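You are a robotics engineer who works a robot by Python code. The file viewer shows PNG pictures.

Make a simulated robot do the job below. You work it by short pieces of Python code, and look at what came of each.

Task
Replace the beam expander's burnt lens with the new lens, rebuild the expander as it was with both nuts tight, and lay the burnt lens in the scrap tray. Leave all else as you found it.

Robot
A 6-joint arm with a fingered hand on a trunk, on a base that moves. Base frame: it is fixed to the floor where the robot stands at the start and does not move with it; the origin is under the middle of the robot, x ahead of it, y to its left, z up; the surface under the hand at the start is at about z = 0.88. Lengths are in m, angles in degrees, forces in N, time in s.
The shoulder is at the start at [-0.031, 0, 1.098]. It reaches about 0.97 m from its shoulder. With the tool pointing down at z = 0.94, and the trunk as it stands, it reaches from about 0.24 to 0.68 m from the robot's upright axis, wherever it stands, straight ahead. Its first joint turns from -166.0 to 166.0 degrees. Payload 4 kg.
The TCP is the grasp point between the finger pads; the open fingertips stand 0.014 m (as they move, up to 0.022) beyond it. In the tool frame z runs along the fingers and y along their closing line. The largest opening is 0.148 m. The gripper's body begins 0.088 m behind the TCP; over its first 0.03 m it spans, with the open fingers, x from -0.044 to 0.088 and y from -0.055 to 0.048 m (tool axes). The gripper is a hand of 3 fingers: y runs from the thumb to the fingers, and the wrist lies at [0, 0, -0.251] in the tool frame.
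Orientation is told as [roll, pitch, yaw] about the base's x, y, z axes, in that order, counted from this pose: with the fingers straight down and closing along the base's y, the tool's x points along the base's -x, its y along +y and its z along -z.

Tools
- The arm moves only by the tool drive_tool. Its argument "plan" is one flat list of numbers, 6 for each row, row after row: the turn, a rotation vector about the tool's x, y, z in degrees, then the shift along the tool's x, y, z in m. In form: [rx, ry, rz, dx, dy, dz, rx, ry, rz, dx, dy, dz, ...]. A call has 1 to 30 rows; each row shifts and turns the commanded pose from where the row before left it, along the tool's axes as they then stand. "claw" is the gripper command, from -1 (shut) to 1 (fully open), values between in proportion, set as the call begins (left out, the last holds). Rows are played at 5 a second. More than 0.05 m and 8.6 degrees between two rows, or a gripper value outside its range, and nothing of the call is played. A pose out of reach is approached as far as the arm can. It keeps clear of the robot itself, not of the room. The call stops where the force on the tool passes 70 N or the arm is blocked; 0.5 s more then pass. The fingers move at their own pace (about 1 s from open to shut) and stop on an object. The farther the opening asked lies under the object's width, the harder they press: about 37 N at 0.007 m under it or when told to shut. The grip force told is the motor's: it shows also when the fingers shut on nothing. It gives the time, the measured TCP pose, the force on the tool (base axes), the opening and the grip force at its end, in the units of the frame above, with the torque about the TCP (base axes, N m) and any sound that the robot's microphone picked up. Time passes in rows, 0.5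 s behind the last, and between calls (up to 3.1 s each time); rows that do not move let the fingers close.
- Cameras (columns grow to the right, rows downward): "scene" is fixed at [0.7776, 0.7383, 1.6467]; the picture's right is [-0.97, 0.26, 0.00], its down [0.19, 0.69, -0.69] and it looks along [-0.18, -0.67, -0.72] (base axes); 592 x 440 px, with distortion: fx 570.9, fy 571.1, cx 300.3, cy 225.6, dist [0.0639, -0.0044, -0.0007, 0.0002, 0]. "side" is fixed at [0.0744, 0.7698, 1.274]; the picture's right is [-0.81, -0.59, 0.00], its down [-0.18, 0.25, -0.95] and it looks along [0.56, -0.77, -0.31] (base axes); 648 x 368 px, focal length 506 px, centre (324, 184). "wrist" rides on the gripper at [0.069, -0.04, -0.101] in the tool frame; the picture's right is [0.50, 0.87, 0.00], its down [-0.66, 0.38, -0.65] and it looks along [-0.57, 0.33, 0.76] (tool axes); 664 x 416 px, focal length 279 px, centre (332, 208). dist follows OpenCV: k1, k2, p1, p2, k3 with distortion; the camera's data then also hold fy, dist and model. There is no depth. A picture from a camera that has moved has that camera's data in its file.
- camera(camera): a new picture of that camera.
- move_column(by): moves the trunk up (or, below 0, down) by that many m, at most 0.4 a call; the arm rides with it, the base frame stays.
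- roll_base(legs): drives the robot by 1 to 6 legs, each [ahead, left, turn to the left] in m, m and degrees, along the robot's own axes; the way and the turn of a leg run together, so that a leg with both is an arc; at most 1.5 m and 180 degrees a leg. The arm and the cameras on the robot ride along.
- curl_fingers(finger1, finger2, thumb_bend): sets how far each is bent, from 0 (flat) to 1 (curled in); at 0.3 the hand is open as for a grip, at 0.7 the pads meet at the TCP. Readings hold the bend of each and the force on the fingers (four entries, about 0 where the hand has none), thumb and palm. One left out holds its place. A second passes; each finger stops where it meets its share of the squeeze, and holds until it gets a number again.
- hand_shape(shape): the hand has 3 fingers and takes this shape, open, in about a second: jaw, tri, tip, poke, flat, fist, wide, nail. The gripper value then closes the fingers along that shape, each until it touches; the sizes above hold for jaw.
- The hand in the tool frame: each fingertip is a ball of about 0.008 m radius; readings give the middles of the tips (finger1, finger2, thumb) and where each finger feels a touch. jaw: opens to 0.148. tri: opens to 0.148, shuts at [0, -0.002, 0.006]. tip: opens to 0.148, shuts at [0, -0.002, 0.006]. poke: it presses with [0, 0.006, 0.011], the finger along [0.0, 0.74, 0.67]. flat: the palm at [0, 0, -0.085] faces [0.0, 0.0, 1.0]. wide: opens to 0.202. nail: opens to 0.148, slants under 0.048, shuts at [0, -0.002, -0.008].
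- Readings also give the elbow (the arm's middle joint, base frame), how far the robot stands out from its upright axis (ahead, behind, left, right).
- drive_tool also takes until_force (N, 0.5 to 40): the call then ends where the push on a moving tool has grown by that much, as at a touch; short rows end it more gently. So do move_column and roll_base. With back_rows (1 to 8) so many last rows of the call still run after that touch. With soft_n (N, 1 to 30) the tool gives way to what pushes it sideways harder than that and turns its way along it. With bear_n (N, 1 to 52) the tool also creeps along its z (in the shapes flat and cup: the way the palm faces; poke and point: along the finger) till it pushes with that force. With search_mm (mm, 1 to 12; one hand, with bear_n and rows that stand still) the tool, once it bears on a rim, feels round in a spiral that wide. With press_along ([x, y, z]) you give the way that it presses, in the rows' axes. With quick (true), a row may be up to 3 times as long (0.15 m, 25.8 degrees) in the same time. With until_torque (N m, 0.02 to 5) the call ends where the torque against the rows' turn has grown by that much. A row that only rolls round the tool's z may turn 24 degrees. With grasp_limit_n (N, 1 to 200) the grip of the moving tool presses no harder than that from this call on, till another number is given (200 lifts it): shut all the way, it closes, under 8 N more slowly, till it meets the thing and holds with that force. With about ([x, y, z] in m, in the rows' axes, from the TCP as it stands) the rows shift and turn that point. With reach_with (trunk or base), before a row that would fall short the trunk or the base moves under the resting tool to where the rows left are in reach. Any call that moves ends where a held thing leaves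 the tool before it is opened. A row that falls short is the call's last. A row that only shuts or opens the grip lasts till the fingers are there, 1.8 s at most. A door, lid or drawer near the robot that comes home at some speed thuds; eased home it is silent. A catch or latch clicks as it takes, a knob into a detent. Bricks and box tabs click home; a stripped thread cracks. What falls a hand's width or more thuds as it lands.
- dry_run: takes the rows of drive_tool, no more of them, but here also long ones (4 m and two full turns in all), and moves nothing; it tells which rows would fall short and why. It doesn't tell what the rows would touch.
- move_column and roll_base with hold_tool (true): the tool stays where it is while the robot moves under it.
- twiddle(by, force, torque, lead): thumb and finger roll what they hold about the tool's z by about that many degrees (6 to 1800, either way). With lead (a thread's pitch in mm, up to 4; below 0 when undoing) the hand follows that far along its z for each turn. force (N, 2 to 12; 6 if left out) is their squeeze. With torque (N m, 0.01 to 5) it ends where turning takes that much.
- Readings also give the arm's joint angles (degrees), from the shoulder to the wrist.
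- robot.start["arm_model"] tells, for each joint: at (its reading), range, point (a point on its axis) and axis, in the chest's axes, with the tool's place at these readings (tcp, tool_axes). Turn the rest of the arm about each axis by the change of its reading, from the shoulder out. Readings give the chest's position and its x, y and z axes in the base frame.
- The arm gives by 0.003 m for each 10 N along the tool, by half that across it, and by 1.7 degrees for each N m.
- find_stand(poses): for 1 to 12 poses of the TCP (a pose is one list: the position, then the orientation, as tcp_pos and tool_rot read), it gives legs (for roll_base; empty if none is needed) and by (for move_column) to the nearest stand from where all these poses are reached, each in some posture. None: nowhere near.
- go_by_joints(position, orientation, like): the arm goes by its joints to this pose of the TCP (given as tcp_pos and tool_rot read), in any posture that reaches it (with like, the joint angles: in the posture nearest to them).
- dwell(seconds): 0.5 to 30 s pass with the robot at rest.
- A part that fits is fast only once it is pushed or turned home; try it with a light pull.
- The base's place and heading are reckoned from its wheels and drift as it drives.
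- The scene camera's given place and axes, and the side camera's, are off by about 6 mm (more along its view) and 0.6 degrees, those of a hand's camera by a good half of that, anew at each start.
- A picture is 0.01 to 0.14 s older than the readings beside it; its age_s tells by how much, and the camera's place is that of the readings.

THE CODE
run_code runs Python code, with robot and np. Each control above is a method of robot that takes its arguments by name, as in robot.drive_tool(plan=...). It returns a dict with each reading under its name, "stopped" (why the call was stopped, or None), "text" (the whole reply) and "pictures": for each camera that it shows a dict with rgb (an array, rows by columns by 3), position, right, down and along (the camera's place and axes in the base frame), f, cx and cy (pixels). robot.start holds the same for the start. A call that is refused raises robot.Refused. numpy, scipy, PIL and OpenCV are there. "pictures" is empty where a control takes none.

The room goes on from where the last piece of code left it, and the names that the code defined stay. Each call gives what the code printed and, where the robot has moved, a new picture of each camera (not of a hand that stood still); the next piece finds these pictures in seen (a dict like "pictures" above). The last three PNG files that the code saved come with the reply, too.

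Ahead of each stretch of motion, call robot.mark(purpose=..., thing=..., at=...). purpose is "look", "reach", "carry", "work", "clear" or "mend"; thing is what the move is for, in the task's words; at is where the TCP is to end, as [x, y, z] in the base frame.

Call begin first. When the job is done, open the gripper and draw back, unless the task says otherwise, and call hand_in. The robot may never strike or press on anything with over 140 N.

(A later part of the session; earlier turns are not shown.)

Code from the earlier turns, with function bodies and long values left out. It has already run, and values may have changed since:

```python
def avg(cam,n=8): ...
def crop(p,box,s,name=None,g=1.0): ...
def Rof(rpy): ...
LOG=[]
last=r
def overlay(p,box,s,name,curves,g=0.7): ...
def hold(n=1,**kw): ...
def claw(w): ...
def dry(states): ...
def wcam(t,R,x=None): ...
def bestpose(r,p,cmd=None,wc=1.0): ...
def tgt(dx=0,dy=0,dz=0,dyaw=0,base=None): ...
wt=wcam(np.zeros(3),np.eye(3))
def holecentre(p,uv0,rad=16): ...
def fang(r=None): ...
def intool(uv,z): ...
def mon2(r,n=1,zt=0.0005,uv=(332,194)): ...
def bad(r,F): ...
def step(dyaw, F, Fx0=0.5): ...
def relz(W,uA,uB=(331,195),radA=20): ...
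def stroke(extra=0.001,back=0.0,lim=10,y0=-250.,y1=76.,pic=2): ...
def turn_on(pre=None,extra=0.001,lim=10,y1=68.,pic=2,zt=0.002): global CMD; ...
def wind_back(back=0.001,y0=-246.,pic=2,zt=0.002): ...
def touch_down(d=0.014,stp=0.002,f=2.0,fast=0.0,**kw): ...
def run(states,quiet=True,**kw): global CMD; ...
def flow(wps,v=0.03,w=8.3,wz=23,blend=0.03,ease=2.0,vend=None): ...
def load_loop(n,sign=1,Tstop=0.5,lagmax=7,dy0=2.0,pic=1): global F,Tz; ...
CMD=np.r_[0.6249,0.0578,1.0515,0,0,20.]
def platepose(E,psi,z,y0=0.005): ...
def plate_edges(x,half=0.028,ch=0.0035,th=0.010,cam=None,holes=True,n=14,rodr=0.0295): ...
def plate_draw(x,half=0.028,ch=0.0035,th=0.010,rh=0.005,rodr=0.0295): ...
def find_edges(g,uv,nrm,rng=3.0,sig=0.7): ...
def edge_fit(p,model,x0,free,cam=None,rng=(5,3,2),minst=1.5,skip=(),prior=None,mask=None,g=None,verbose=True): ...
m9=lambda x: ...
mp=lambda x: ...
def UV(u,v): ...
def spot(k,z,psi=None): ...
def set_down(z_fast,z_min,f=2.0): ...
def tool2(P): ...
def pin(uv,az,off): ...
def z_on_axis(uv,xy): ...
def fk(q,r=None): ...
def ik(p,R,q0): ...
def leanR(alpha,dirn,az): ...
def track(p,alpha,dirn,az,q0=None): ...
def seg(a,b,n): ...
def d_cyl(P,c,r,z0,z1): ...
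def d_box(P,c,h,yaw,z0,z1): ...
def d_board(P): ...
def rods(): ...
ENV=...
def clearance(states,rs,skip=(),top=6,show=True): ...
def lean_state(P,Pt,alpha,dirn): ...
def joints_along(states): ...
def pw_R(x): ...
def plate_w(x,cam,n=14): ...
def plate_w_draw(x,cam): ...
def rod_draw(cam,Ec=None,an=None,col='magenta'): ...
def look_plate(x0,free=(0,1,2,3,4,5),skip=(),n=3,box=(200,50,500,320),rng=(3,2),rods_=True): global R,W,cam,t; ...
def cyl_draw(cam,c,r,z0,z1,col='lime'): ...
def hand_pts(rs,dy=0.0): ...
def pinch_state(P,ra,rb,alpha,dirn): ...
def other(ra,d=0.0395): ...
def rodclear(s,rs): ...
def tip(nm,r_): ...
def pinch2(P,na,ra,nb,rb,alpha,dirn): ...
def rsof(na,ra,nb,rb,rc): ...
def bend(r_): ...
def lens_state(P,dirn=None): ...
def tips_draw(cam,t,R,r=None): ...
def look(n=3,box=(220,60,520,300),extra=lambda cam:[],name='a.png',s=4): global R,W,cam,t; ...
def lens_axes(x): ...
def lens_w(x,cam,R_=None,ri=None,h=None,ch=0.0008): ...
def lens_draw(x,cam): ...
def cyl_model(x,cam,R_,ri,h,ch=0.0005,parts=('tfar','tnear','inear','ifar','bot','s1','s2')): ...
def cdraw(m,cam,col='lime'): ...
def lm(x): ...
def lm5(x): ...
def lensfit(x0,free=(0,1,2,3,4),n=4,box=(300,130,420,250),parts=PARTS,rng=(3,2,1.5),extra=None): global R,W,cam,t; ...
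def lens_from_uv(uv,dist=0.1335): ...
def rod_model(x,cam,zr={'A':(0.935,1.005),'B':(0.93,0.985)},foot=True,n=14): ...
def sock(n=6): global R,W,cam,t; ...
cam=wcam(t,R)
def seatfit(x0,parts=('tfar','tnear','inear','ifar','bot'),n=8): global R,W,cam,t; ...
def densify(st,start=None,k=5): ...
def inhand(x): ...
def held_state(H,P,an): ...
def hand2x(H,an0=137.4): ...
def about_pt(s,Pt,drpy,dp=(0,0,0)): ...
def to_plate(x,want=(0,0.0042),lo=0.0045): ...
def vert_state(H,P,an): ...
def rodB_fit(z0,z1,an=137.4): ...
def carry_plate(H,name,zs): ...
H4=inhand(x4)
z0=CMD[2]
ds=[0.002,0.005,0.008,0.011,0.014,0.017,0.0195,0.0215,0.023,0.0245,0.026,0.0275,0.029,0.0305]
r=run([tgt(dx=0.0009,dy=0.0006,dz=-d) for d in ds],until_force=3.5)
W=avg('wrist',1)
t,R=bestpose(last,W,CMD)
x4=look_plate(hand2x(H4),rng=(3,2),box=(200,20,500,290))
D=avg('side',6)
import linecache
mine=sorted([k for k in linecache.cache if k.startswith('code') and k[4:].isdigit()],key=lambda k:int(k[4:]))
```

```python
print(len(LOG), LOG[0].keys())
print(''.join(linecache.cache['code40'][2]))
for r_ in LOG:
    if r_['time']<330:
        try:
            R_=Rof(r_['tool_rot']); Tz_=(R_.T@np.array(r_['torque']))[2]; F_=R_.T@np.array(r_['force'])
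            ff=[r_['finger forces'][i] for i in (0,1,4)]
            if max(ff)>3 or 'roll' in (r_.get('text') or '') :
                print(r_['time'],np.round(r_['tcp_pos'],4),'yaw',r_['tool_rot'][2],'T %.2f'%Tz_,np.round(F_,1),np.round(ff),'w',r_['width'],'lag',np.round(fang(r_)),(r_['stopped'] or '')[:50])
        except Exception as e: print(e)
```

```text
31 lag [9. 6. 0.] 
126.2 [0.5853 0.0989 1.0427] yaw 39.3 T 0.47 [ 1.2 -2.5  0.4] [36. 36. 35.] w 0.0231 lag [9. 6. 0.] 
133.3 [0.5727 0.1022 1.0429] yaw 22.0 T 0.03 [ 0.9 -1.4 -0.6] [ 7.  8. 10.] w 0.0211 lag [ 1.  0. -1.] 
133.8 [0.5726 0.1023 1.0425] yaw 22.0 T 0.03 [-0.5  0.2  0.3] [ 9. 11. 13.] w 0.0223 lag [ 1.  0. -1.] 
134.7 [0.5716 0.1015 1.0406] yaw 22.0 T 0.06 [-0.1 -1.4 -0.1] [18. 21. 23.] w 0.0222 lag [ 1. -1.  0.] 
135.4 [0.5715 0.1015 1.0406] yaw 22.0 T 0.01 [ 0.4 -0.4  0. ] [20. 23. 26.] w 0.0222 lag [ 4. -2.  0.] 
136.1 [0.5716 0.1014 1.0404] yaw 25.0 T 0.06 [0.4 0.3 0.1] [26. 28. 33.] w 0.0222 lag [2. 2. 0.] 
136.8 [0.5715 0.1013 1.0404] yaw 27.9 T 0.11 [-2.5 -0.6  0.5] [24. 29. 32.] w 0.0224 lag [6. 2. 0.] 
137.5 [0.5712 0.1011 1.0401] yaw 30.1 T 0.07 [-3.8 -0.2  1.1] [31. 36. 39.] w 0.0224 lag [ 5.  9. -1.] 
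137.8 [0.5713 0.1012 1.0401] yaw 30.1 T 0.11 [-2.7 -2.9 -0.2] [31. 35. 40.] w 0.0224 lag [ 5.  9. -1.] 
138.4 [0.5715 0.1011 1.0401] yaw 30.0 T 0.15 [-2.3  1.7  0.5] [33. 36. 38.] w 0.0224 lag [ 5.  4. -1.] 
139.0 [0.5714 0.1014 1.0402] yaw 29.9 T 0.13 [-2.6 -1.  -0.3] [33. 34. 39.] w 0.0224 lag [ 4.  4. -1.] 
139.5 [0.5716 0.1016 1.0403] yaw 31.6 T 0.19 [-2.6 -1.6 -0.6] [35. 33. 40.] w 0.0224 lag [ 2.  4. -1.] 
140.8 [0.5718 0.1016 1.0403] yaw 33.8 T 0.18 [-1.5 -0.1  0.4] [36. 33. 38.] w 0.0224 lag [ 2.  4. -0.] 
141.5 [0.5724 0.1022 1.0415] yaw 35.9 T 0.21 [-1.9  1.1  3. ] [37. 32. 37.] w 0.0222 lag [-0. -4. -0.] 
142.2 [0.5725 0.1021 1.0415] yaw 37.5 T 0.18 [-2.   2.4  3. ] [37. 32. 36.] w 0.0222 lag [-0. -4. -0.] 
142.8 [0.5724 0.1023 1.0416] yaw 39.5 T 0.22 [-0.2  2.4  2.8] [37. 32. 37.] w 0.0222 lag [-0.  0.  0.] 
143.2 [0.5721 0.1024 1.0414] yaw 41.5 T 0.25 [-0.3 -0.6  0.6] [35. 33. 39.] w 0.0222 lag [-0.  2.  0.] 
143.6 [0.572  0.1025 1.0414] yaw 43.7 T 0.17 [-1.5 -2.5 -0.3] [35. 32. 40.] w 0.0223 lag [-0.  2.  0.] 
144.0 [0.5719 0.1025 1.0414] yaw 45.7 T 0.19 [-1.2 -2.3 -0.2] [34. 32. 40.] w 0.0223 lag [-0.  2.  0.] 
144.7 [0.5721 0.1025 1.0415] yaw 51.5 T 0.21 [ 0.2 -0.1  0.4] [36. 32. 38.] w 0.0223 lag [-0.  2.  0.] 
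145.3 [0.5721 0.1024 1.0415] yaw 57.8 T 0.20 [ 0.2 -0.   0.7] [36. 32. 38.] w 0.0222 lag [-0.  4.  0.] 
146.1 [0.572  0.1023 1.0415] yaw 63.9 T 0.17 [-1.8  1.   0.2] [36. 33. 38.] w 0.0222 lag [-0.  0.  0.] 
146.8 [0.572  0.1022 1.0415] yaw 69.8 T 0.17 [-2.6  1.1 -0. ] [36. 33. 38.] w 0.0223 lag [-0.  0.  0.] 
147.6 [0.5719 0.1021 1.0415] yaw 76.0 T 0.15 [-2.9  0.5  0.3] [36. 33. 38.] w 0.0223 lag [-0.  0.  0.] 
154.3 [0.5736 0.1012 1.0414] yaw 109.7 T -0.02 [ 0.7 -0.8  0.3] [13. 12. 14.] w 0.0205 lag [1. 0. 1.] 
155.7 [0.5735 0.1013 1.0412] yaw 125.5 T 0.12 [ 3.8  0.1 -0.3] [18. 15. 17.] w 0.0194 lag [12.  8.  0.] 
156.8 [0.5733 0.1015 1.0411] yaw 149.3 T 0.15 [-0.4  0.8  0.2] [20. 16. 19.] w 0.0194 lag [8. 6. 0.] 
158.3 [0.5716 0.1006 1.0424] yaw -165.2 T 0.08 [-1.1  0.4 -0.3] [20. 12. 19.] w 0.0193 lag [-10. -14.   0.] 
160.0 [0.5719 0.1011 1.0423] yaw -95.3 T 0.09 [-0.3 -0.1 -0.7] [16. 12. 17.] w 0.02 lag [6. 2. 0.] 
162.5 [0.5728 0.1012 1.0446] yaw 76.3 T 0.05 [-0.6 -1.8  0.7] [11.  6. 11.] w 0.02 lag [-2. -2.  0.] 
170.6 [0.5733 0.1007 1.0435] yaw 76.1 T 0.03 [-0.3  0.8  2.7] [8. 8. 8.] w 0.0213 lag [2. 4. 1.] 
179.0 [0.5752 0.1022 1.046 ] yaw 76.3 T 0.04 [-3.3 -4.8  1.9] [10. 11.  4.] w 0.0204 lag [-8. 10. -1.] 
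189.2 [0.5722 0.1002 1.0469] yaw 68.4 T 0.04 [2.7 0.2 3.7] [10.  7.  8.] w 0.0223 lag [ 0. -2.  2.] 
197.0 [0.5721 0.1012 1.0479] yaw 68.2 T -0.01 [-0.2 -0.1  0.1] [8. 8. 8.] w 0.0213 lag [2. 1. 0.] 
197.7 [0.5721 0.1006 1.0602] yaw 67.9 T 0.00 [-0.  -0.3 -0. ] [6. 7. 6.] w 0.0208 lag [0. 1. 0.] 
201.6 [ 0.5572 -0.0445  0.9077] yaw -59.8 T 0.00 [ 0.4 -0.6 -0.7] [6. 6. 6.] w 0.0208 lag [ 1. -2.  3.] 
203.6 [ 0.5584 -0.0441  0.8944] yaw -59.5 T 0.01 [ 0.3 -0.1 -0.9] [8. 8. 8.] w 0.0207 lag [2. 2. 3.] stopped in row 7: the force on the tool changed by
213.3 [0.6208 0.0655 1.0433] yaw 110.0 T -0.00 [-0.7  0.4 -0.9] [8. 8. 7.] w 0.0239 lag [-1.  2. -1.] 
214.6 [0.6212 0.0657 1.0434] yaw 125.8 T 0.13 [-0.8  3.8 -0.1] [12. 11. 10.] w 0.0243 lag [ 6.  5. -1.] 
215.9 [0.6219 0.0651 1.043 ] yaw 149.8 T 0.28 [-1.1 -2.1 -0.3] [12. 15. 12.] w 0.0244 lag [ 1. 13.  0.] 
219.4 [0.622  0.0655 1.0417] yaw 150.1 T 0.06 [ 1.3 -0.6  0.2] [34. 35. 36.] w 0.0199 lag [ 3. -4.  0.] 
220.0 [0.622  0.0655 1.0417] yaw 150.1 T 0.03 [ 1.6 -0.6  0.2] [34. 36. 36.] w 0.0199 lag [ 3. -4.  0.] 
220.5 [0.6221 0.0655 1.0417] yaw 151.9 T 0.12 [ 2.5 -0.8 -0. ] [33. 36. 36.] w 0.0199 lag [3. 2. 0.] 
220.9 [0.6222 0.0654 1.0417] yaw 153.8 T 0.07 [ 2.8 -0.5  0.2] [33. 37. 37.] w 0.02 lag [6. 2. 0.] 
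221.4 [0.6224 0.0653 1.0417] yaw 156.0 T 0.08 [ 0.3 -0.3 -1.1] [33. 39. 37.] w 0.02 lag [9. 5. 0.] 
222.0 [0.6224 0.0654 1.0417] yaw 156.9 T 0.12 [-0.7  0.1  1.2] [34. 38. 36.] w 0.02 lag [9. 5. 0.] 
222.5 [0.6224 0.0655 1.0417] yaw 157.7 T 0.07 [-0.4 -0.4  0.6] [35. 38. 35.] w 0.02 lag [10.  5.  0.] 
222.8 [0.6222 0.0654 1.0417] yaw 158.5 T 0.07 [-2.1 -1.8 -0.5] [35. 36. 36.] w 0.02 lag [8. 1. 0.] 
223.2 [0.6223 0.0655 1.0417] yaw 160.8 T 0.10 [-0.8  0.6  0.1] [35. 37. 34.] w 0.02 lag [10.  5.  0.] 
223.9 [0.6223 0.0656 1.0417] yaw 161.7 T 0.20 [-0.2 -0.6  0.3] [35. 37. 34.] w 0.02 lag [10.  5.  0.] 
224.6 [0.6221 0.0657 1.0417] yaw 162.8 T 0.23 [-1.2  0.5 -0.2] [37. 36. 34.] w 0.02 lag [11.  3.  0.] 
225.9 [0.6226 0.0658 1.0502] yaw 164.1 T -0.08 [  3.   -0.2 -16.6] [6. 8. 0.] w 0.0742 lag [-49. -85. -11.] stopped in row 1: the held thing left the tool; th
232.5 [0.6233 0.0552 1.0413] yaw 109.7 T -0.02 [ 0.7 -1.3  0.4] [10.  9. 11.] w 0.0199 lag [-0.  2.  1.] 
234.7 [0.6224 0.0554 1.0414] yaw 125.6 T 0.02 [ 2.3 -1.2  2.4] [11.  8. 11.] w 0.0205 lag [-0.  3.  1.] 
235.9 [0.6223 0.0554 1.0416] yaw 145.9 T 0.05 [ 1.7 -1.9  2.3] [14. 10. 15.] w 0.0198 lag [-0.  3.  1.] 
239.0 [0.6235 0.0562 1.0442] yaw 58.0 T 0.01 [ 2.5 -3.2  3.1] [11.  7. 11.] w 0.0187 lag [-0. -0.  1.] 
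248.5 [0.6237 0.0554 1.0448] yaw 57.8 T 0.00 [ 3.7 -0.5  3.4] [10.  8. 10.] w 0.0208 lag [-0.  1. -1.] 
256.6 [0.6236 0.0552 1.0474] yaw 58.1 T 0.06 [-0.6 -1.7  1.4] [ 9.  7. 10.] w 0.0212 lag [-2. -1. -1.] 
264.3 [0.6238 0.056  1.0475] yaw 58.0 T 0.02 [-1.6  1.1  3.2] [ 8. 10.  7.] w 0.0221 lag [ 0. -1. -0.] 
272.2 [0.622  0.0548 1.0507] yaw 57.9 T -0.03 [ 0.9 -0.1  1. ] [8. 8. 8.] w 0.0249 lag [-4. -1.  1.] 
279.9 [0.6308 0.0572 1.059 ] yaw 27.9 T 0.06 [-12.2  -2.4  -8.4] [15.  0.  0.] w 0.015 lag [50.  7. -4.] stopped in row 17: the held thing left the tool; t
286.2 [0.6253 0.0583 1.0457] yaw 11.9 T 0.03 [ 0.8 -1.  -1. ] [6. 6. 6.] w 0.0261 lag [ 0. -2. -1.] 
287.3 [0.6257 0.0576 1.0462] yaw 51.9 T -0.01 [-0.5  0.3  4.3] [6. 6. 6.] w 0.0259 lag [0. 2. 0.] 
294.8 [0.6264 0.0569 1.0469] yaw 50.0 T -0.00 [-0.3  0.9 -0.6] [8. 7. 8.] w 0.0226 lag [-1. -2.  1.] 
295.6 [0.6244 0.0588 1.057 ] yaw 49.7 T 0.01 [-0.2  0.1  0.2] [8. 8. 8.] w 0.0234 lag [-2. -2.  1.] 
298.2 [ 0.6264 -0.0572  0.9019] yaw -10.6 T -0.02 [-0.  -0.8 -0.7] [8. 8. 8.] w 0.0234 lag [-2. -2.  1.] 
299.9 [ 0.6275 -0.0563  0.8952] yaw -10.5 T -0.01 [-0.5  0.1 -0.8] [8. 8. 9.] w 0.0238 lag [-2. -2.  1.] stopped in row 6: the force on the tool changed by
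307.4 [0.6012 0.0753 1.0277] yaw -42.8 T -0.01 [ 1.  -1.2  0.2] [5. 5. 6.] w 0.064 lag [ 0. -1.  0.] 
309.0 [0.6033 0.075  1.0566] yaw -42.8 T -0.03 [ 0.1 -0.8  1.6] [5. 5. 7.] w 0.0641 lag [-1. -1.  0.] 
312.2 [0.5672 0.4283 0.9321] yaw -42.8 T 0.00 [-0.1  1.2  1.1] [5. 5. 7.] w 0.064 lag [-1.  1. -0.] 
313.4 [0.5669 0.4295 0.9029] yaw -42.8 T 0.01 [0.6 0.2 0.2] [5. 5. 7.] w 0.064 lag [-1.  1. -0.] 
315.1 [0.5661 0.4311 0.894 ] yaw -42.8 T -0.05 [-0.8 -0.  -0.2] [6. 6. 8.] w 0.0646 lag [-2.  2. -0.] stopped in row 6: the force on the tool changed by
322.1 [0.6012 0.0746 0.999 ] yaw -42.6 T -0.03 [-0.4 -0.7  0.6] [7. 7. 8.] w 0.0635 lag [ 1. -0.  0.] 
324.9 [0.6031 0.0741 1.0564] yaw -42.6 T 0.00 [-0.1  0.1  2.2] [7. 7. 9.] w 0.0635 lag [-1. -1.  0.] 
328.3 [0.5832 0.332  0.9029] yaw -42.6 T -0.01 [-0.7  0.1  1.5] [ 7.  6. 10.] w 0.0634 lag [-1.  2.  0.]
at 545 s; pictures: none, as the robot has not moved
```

```python
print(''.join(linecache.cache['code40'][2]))
for r_ in LOG:
    if r_['time']<127:
        try:
            R_=Rof(r_['tool_rot']); Tz_=(R_.T@np.array(r_['torque']))[2]; F_=R_.T@np.array(r_['force'])
            ff=[r_['finger forces'][i] for i in (0,1,4)]
            if max(ff)>3 or r_.get('stopped'):
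                print(r_['time'],np.round(r_['tcp_pos'],4),r_['tool_rot'][2],'T %.2f'%Tz_,np.round(F_,0),np.round(ff),r_['width'],np.round(fang(r_)),(r_['stopped'] or '')[:90])
        except Exception as e: print(e)
```

```text
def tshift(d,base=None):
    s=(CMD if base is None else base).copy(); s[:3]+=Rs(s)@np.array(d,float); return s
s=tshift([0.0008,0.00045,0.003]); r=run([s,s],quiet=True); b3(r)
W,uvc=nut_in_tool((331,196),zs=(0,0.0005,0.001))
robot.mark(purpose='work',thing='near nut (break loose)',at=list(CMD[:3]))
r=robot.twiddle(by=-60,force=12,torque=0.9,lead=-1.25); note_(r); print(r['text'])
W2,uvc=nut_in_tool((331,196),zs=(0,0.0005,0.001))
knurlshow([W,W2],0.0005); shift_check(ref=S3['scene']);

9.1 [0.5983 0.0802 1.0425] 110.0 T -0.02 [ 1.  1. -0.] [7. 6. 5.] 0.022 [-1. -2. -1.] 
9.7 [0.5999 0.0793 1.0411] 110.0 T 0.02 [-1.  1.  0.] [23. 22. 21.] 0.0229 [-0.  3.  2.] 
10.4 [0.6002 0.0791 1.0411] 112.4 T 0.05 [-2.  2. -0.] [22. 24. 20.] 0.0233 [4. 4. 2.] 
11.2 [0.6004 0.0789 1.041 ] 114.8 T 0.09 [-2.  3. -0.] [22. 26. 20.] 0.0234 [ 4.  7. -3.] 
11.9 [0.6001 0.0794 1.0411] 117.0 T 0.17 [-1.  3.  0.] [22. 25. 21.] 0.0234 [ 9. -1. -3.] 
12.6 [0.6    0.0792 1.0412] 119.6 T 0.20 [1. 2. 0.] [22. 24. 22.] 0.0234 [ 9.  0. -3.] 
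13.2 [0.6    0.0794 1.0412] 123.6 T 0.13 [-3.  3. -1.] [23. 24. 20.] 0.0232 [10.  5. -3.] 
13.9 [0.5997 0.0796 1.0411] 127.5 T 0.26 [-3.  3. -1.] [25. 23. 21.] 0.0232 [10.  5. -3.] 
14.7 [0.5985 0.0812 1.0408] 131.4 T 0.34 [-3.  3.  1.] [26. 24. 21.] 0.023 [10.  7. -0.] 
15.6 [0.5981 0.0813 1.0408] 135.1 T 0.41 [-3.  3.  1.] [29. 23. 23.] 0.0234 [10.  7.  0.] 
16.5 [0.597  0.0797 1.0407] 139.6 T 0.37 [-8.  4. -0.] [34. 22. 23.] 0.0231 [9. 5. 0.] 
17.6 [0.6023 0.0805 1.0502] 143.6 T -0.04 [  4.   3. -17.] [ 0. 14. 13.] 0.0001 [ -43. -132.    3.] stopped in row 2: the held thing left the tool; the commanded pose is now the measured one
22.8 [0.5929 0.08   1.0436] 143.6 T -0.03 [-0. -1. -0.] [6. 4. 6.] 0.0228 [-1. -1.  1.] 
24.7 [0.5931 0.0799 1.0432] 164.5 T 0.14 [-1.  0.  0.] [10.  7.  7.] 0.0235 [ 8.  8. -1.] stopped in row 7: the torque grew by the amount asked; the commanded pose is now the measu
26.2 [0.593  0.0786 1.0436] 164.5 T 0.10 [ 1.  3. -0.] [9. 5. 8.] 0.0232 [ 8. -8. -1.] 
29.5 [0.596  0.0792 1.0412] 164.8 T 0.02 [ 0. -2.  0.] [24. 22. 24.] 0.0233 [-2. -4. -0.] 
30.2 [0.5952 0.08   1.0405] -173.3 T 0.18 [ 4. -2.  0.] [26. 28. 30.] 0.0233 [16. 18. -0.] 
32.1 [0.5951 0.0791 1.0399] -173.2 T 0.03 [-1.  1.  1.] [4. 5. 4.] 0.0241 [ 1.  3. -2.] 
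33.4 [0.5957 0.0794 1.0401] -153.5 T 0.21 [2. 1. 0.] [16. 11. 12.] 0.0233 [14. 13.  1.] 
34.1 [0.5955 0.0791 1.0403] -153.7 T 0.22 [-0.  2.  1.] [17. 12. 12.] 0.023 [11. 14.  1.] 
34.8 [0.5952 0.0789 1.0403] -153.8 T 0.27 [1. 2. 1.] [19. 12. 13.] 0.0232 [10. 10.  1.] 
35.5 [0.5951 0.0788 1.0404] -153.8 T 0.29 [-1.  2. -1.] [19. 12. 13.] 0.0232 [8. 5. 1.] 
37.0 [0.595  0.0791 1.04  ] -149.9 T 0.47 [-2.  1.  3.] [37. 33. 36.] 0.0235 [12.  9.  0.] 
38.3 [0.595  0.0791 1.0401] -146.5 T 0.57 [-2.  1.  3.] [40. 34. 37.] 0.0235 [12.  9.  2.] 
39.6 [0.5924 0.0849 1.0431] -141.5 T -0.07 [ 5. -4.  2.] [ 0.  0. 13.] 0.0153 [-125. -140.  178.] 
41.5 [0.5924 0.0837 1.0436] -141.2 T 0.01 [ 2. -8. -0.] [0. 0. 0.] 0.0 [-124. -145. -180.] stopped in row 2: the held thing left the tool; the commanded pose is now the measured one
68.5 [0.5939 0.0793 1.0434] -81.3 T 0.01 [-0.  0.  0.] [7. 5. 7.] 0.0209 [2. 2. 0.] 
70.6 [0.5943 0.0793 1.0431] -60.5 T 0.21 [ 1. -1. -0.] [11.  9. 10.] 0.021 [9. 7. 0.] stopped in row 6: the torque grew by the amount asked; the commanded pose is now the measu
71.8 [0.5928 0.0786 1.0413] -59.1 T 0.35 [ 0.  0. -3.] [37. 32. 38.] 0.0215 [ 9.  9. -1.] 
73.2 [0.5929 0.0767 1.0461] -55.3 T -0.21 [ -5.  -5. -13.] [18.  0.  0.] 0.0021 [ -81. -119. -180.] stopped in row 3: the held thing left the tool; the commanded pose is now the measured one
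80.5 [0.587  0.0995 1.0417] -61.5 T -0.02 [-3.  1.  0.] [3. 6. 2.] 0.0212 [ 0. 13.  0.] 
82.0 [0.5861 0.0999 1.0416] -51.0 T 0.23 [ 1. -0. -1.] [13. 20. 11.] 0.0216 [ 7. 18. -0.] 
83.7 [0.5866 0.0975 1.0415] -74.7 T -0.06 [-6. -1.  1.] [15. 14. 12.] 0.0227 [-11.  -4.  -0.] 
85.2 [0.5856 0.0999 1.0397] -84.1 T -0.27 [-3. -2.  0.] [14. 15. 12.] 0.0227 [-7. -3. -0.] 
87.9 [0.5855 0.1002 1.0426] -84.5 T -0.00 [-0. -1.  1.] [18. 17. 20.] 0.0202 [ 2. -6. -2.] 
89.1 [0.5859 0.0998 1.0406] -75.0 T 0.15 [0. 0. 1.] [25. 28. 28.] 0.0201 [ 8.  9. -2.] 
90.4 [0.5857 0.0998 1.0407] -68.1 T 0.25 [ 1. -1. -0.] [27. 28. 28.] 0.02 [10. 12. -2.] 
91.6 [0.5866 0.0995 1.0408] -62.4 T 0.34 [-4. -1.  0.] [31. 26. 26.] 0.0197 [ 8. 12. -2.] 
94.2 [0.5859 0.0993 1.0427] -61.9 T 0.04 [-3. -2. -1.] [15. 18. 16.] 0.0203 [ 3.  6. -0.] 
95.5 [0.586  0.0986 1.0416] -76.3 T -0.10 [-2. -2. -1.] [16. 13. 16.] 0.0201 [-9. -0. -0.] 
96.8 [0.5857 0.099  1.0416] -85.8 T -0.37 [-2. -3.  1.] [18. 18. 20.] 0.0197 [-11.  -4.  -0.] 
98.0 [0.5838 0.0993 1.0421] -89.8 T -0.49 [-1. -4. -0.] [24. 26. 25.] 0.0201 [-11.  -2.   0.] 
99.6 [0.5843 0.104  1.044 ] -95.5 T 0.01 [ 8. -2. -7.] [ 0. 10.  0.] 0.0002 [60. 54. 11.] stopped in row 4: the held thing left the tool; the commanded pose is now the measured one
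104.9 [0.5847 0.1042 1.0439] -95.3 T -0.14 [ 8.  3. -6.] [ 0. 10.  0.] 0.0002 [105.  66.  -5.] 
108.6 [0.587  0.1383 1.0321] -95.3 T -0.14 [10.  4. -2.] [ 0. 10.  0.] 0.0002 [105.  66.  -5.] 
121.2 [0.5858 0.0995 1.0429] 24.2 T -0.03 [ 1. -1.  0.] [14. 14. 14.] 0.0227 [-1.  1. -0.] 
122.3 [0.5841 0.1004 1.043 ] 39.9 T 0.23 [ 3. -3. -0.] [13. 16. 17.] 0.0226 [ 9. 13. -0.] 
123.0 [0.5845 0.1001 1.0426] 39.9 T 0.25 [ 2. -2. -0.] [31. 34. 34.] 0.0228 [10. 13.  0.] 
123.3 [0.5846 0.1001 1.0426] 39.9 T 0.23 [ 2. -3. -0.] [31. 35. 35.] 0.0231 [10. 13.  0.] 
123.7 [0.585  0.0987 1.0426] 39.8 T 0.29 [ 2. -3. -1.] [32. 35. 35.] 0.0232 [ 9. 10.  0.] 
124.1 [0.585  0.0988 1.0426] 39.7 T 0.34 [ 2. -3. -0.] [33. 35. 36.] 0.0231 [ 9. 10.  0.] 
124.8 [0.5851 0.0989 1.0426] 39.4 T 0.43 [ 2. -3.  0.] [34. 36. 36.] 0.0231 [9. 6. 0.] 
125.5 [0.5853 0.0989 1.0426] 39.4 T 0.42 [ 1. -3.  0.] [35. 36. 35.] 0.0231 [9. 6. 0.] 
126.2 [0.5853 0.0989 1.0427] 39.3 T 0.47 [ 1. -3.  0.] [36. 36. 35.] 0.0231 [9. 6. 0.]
at 545 s; pictures: none, as the robot has not moved
```

```python
robot.mark(purpose='clear',thing='top plate',at=[float(CMD[0]),float(CMD[1]),1.075])
r=hold(1,claw=claw(0.084))
x4=look_plate(x4,rng=(3,2),box=(200,20,500,290),n=6); W4s=W; X4s=x4.copy(); T4s=(t.copy(),R.copy())
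D4s=avg('side',10); S4s=avg('scene',10)
NAp=np.array([0.6261,-0.0557]); NBp=np.array([0.5582,-0.0443])
u1=tgt(); u1[2]=1.078
u2=np.r_[0.622,-0.035,1.075,0,0,-5]
u3=np.r_[NAp+[0.0005,-0.0005],0.985,0,0,20]
pre=np.r_[NAp+[0.0005,-0.0005],0.912,0,0,32]
st=flow([u1,u2,u3,pre],v=0.033,blend=[0.015,0.03,0.03])
print(len(st)); print(np.round(np.array(st),3))
ENV['stack']=lambda P:d_box(P,np.array([0.6046,0.0772]),0.028,92.4,0.904,1.028)
del ENV['p4']
clearance(densify(st),[0.05]*3)
dry(st)
```

```text
plate [0.6049 0.0767 1.0275] [  0.1   0.8 137.1] in tool [-0.2  5.2  2.9] tcp [0.6013 0.0731 1.0304]
13
[[  0.602   0.073   1.042   0.      0.    -42.516]
 [  0.602   0.072   1.07    0.      0.    -42.194]
 [  0.607   0.048   1.077   0.      0.    -33.92 ]
 [  0.611   0.024   1.077   0.      0.    -25.641]
 [  0.615   0.      1.076   0.      0.    -17.362]
 [  0.62   -0.022   1.073   0.      0.     -9.076]
 [  0.623  -0.037   1.058   0.      0.     -0.908]
 [  0.624  -0.045   1.031   0.      0.      7.297]
 [  0.626  -0.052   1.001   0.      0.     15.476]
 [  0.627  -0.056   0.968   0.      0.     22.578]
 [  0.627  -0.056   0.936   0.      0.     28.092]
 [  0.627  -0.056   0.916   0.      0.     31.335]
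 [  0.627  -0.056   0.912   0.      0.     32.   ]]
[('th-stack', np.float64(7.5), 0), ('f1-stack', np.float64(7.7), 0), ('f2-stack', np.float64(9.8), 0), ('f1-rodB', np.float64(10.9), 0), ('f2-rodA', np.float64(13.7), 0), ('f1-table', np.float64(17.0), 64)]
every row is in reach
fingertips at the last pose, as now bent (base frame): [[0.574, -0.057, 0.908], [0.647, -0.012, 0.906], [0.65, -0.098, 0.907]]
at 546 s; pictures: scene, wrist, side, a.png
```

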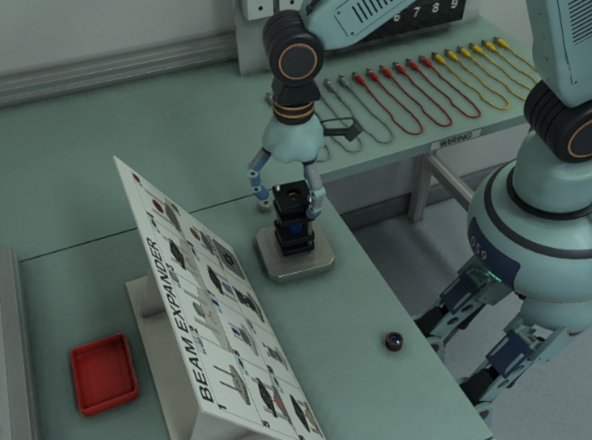

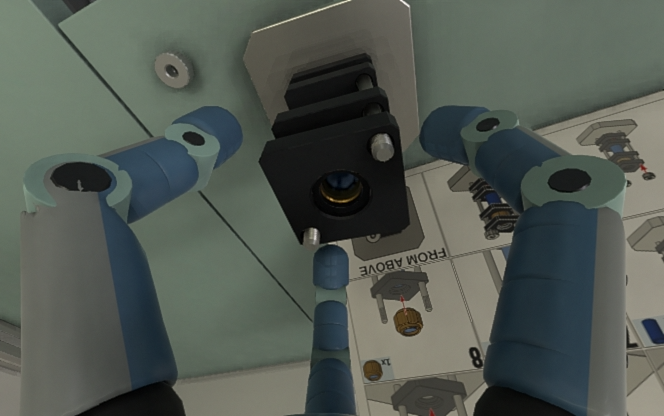

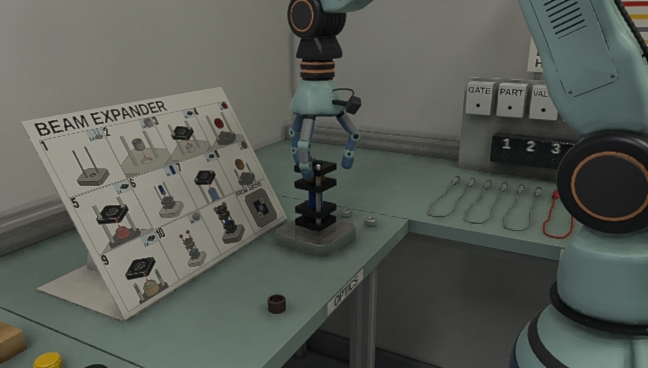

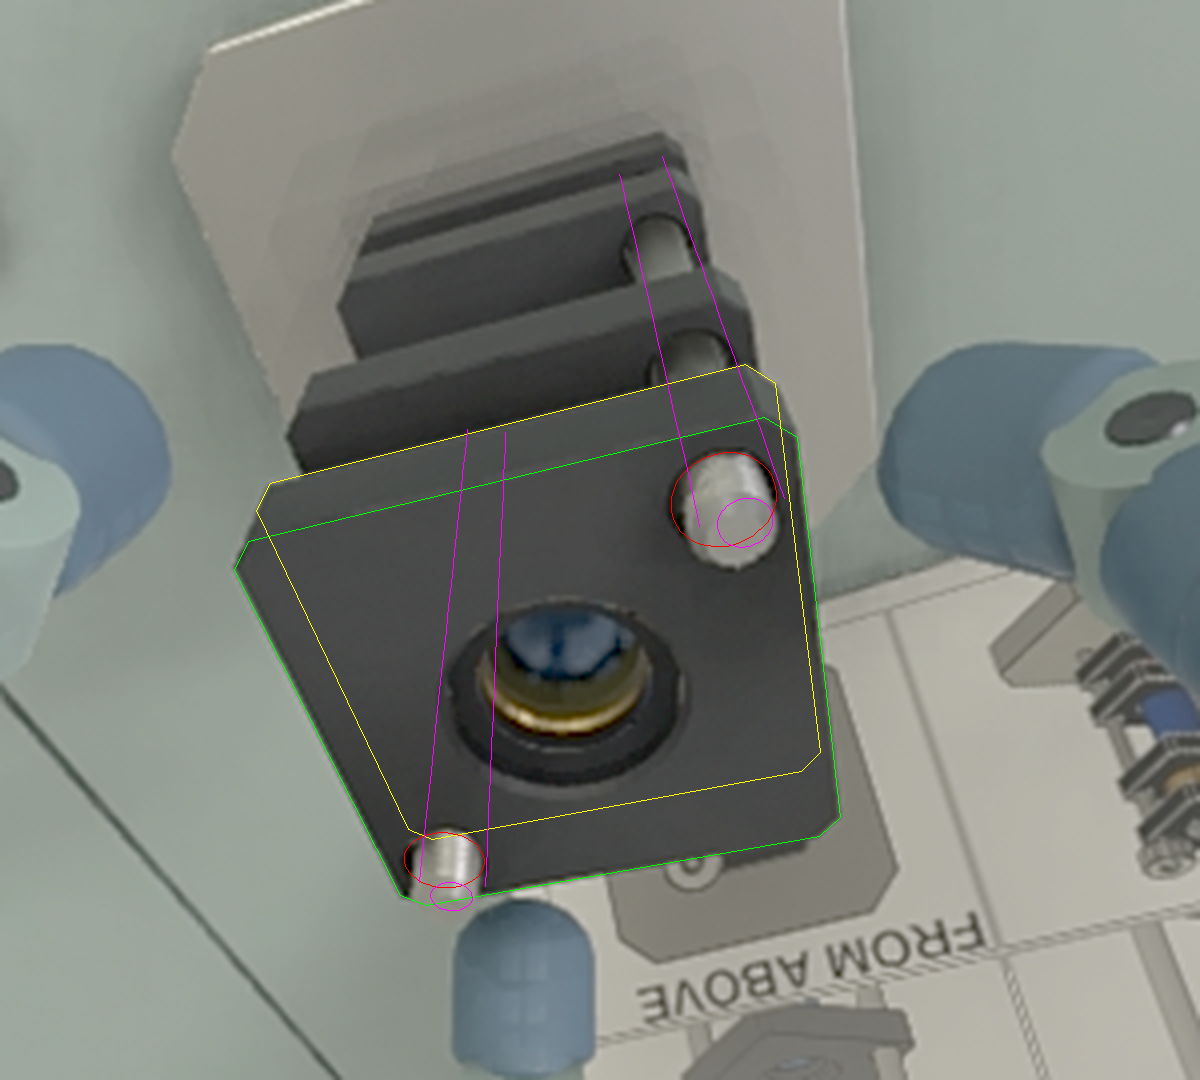

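```python
pre[2]=0.922
st=flow([u1,u2,u3,pre],v=0.033,blend=[0.015,0.03,0.03])
robot.mark(purpose='reach',thing='nut for the far rod',at=[float(NAp[0]),float(NAp[1]),0.8955])
r=run(st)
print(len(st),r['stopped'],r['tcp_pos'],r['force'],r['width'],r['joint angles'])
W=avg('wrist',6); t,R=bestpose(last,W,CMD); cam=wcam(t,R); print(t-CMD[:3])
NP=('tfar','tnear','inear','ifar','bot','s1','s2')
xn=edge_fit(W,lambda x:cyl_model(x[:5],cam,x[5],x[6],x[7],ch=0.001,parts=NP),[*NAp,0.894,0,0,0.012,0.0042,0.013],[0,1,5,6,7],cam=cam,rng=(4,3,2),minst=1.0); print(np.round(xn,4))
overlay(W,(290,115,380,205),11,'a.png',cdraw(cyl_model(xn[:5],cam,*xn[5:],ch=0.001),cam),0.7)
crop(W,(290,115,380,205),11,'b.png',0.7)
```

```text
12 None [0.6252, -0.0568, 0.9235] [0.4, -0.2, 0.6] 0.084 [26.2, 26.1, 0.0, 100.2, 5.1, 45.9, -142.7]
[-0.0008 -0.0003  0.0013]
fit n 90 med 0.28 in 0.78 {'tfar': (18, 0.3), 'tnear': (14, 0.1), 'inear': (14, 0.3), 'ifar': (14, -0.2), 'bot': (14, 0.0), 's1': (8, 0.0), 's2': (8, -1.3)}
[ 0.6272 -0.0556  0.894   0.      0.      0.0128  0.0042  0.0086]
at 549 s; pictures: scene, wrist, side, a.png, b.png
```

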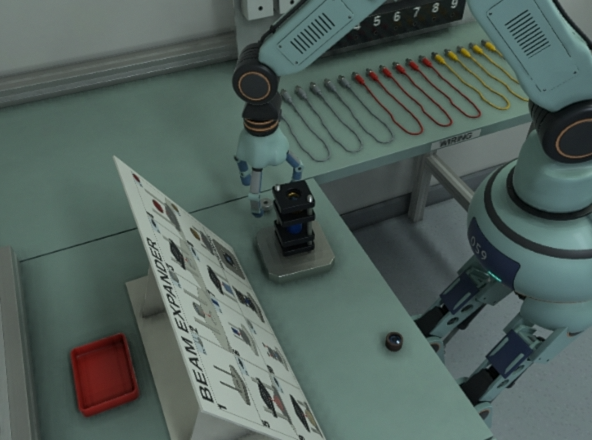

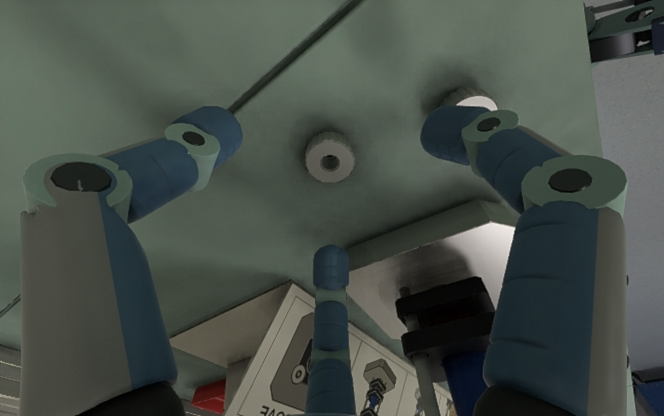

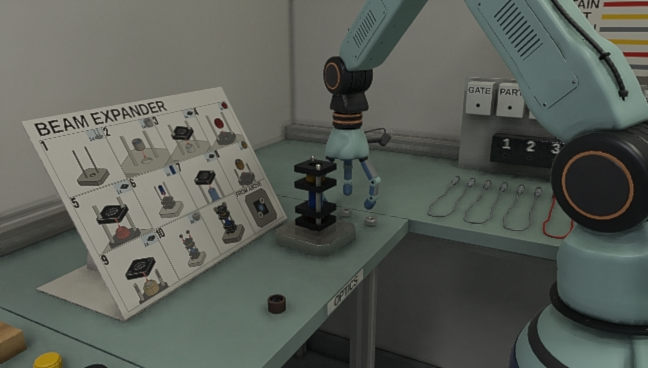

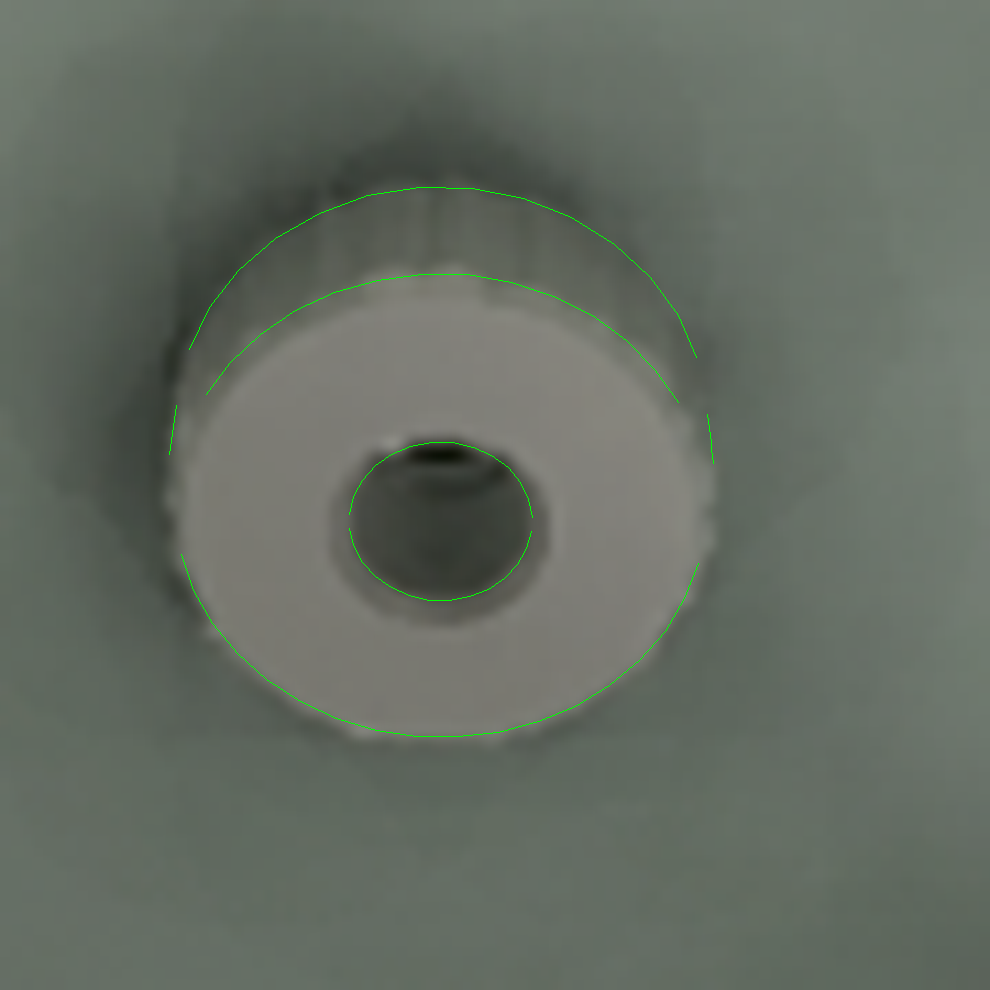

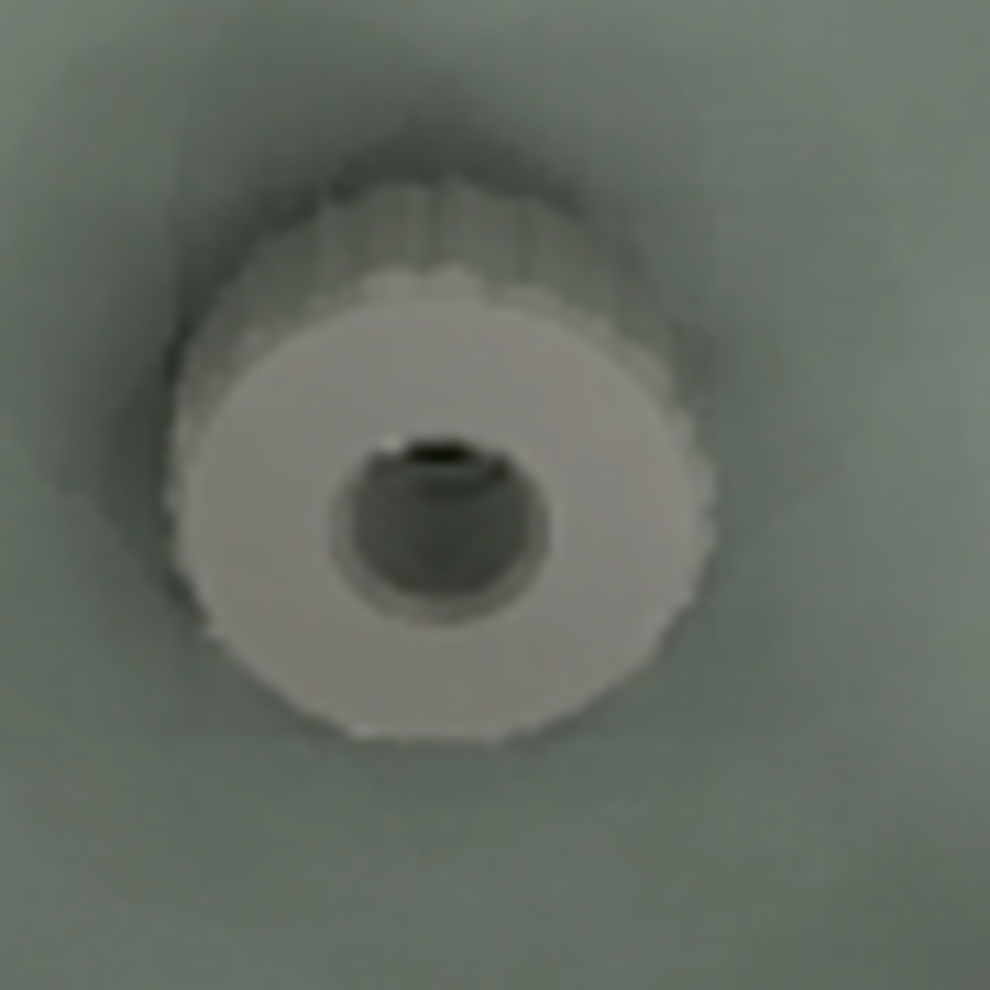

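```python
uvc,ax=holecentre(W,(330,163),14); c=intool(uvc,t[2]-0.8935); print(uvc,ax,c,t+R@c)
sh=R@np.array([c[0],c[1],0])
sts=[tgt(dx=sh[0]*min(1,(i+1)/2),dy=sh[1]*min(1,(i+1)/2),dz=-d) for i,d in enumerate((0.003,0.008,0.014,0.019,0.0225,0.0245,0.026,0.027,0.028,0.029,0.030))]
r=run(sts,claw=claw(0.040),until_force=2.0)
print(r['stopped'],r['tcp_pos'],r['force'],r['width'],r['finger forces'],r.get('touch'))
def nutfit(z0=0.002,uv=(332,191),n=4,show=True):
    global W,t,R,cam
    W=avg('wrist',n); t,R=bestpose(last,W,CMD); cam=wcam(t,R)
    uvc,ax=holecentre(W,uv,17)
    dist=wt['f']*0.0100/max(ax)   # chamfer's outer rim, 10 mm across
    c=intool(uvc,z0)
    print('hole',uvc.round(1),np.round(ax,1),'c',(c*1000).round(1),'depth from size %.1f vs %.1f'%(dist*1000,((c-np.array(wt['position']))@np.array(wt['along']))*1000))
    if show: crop(W,(280,130,385,245),9,'a.png',0.7)
    return uvc,ax,c
uvc,ax,c=nutfit()
```

```text
[330.0462 163.1674] (17.414710998535156, 20.156509399414062) [-0.0023  0.0004  0.0298] [ 0.6276 -0.055   0.8935]
resynced [ 0.6284 -0.0546  0.8964  0.      0.     32.    ]
stopped in row 11: the force on the tool changed by as much as was asked; the commanded pose now lies on the row's line, as far along as the tool got [0.6264, -0.0542, 0.8964] [-0.2, 0.1, 0.9] 0.0398 [0.0, 0.5, 0.1, 0.0, 0.1, 0.0] [None, [-0.0223, 0.0152, 0.0144], None]
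hole [329.1 190.5] [18.9 23.7] c [ 0.5 -1.4  2. ] depth from size 118.0 vs 120.1
at 552 s; pictures: scene, wrist, side, a.png
```

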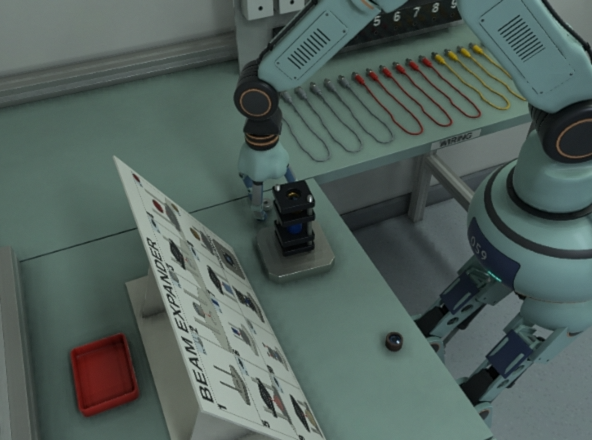

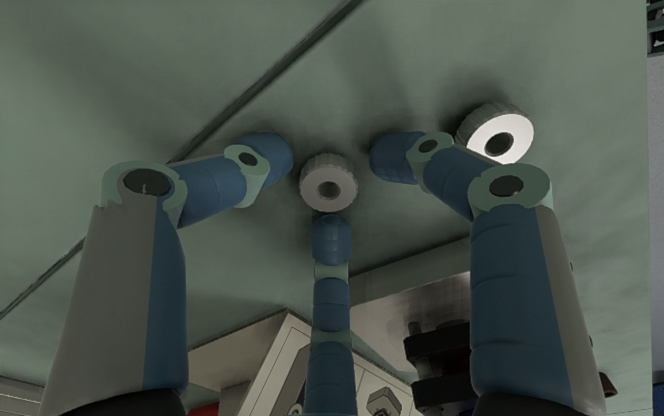

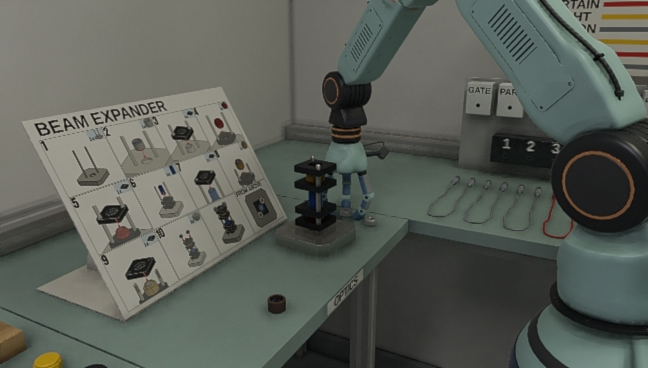

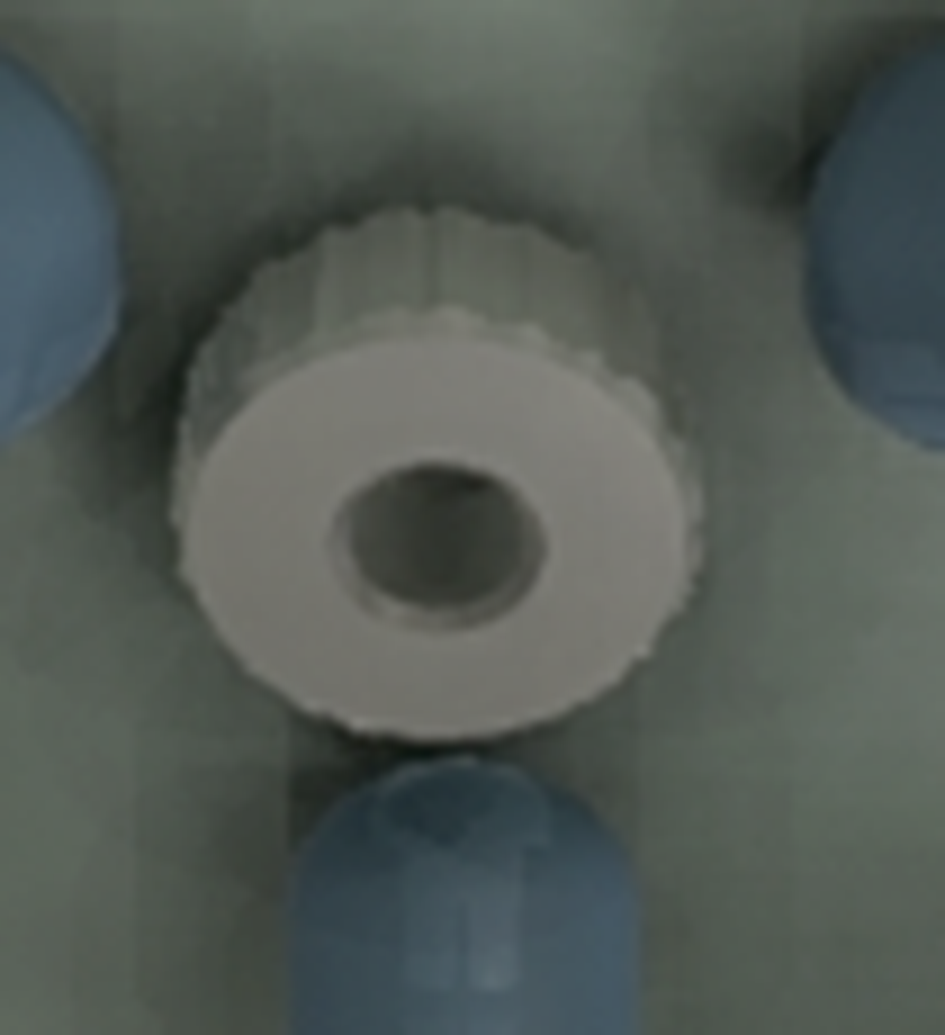

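```python
r=hold(3,claw=claw(0.015),grasp_limit_n=9)
print(r['stopped'],r['tcp_pos'],r['force'],r['width'],r['finger forces'],r['fingertips'],r.get('touch'))
uvc,ax,c=nutfit(n=8)
def nut_model(x,cam,Rt=0.0119,ri=0.005,Rk=0.0130,hk=0.0098):
    M=lens_axes(x); c=np.array(x[:3],float)
    v=M.T@(np.array(cam['position'])-c); a0=np.arctan2(v[1],v[0])
    def arc_(r,z,a,b,k=14):
        th=a0+np.radians(np.linspace(a,b,k)); return c+np.c_[r*np.cos(th),r*np.sin(th),np.full(k,z)]@M.T
    return [('tnear',arc_(Rt,0,-80,80,22)),('tfar1',arc_(Rt+0.0002,-0.0002,115,160,8)),('tfar2',arc_(Rt+0.0002,-0.0002,200,245,8)),('hole',arc_(ri,0,70,290,20)),('bot',arc_(Rk,-hk,-35,35,10))]
xn=edge_fit(W,lambda x:nut_model(x[:5],cam,*x[5:]),[*(t+R@c),0,0,0.0119,0.005,0.013,0.0098],[0,1,5,6,8],cam=cam,rng=(2,1.5),minst=1.0); print(np.round(xn,4))
overlay(W,(290,145,375,230),11,'a.png',cdraw(nut_model(xn[:5],cam,*xn[5:]),cam),0.7)
```

```text
None [0.6265, -0.0543, 0.8962] [1.2, 0.1, 0.5] 0.0241 [7.0, 7.2, 0.0, 0.0, 7.2, 0.0] [[0.0162, 0.0107, 0.0058], [-0.0163, 0.0083, 0.0049], [0.0006, -0.0179, 0.005]] [[0.0125, 0.0071, 0.0055], [-0.0112, 0.0074, 0.0053], [-0.0008, -0.0122, 0.0053]]
hole [333.8 195.9] [18.5 23.4] c [-1.1  1.8  2. ] depth from size 119.3 vs 122.0
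fit n 68 med 0.15 in 0.94 {'tnear': (22, 0.0), 'tfar1': (8, 0.2), 'tfar2': (8, -0.1), 'hole': (20, 0.0), 'bot': (10, -0.0)}
[ 0.6275 -0.052   0.8944  0.      0.      0.0121  0.0051  0.013   0.0098]
at 553 s; pictures: scene, wrist, side, a.png
```

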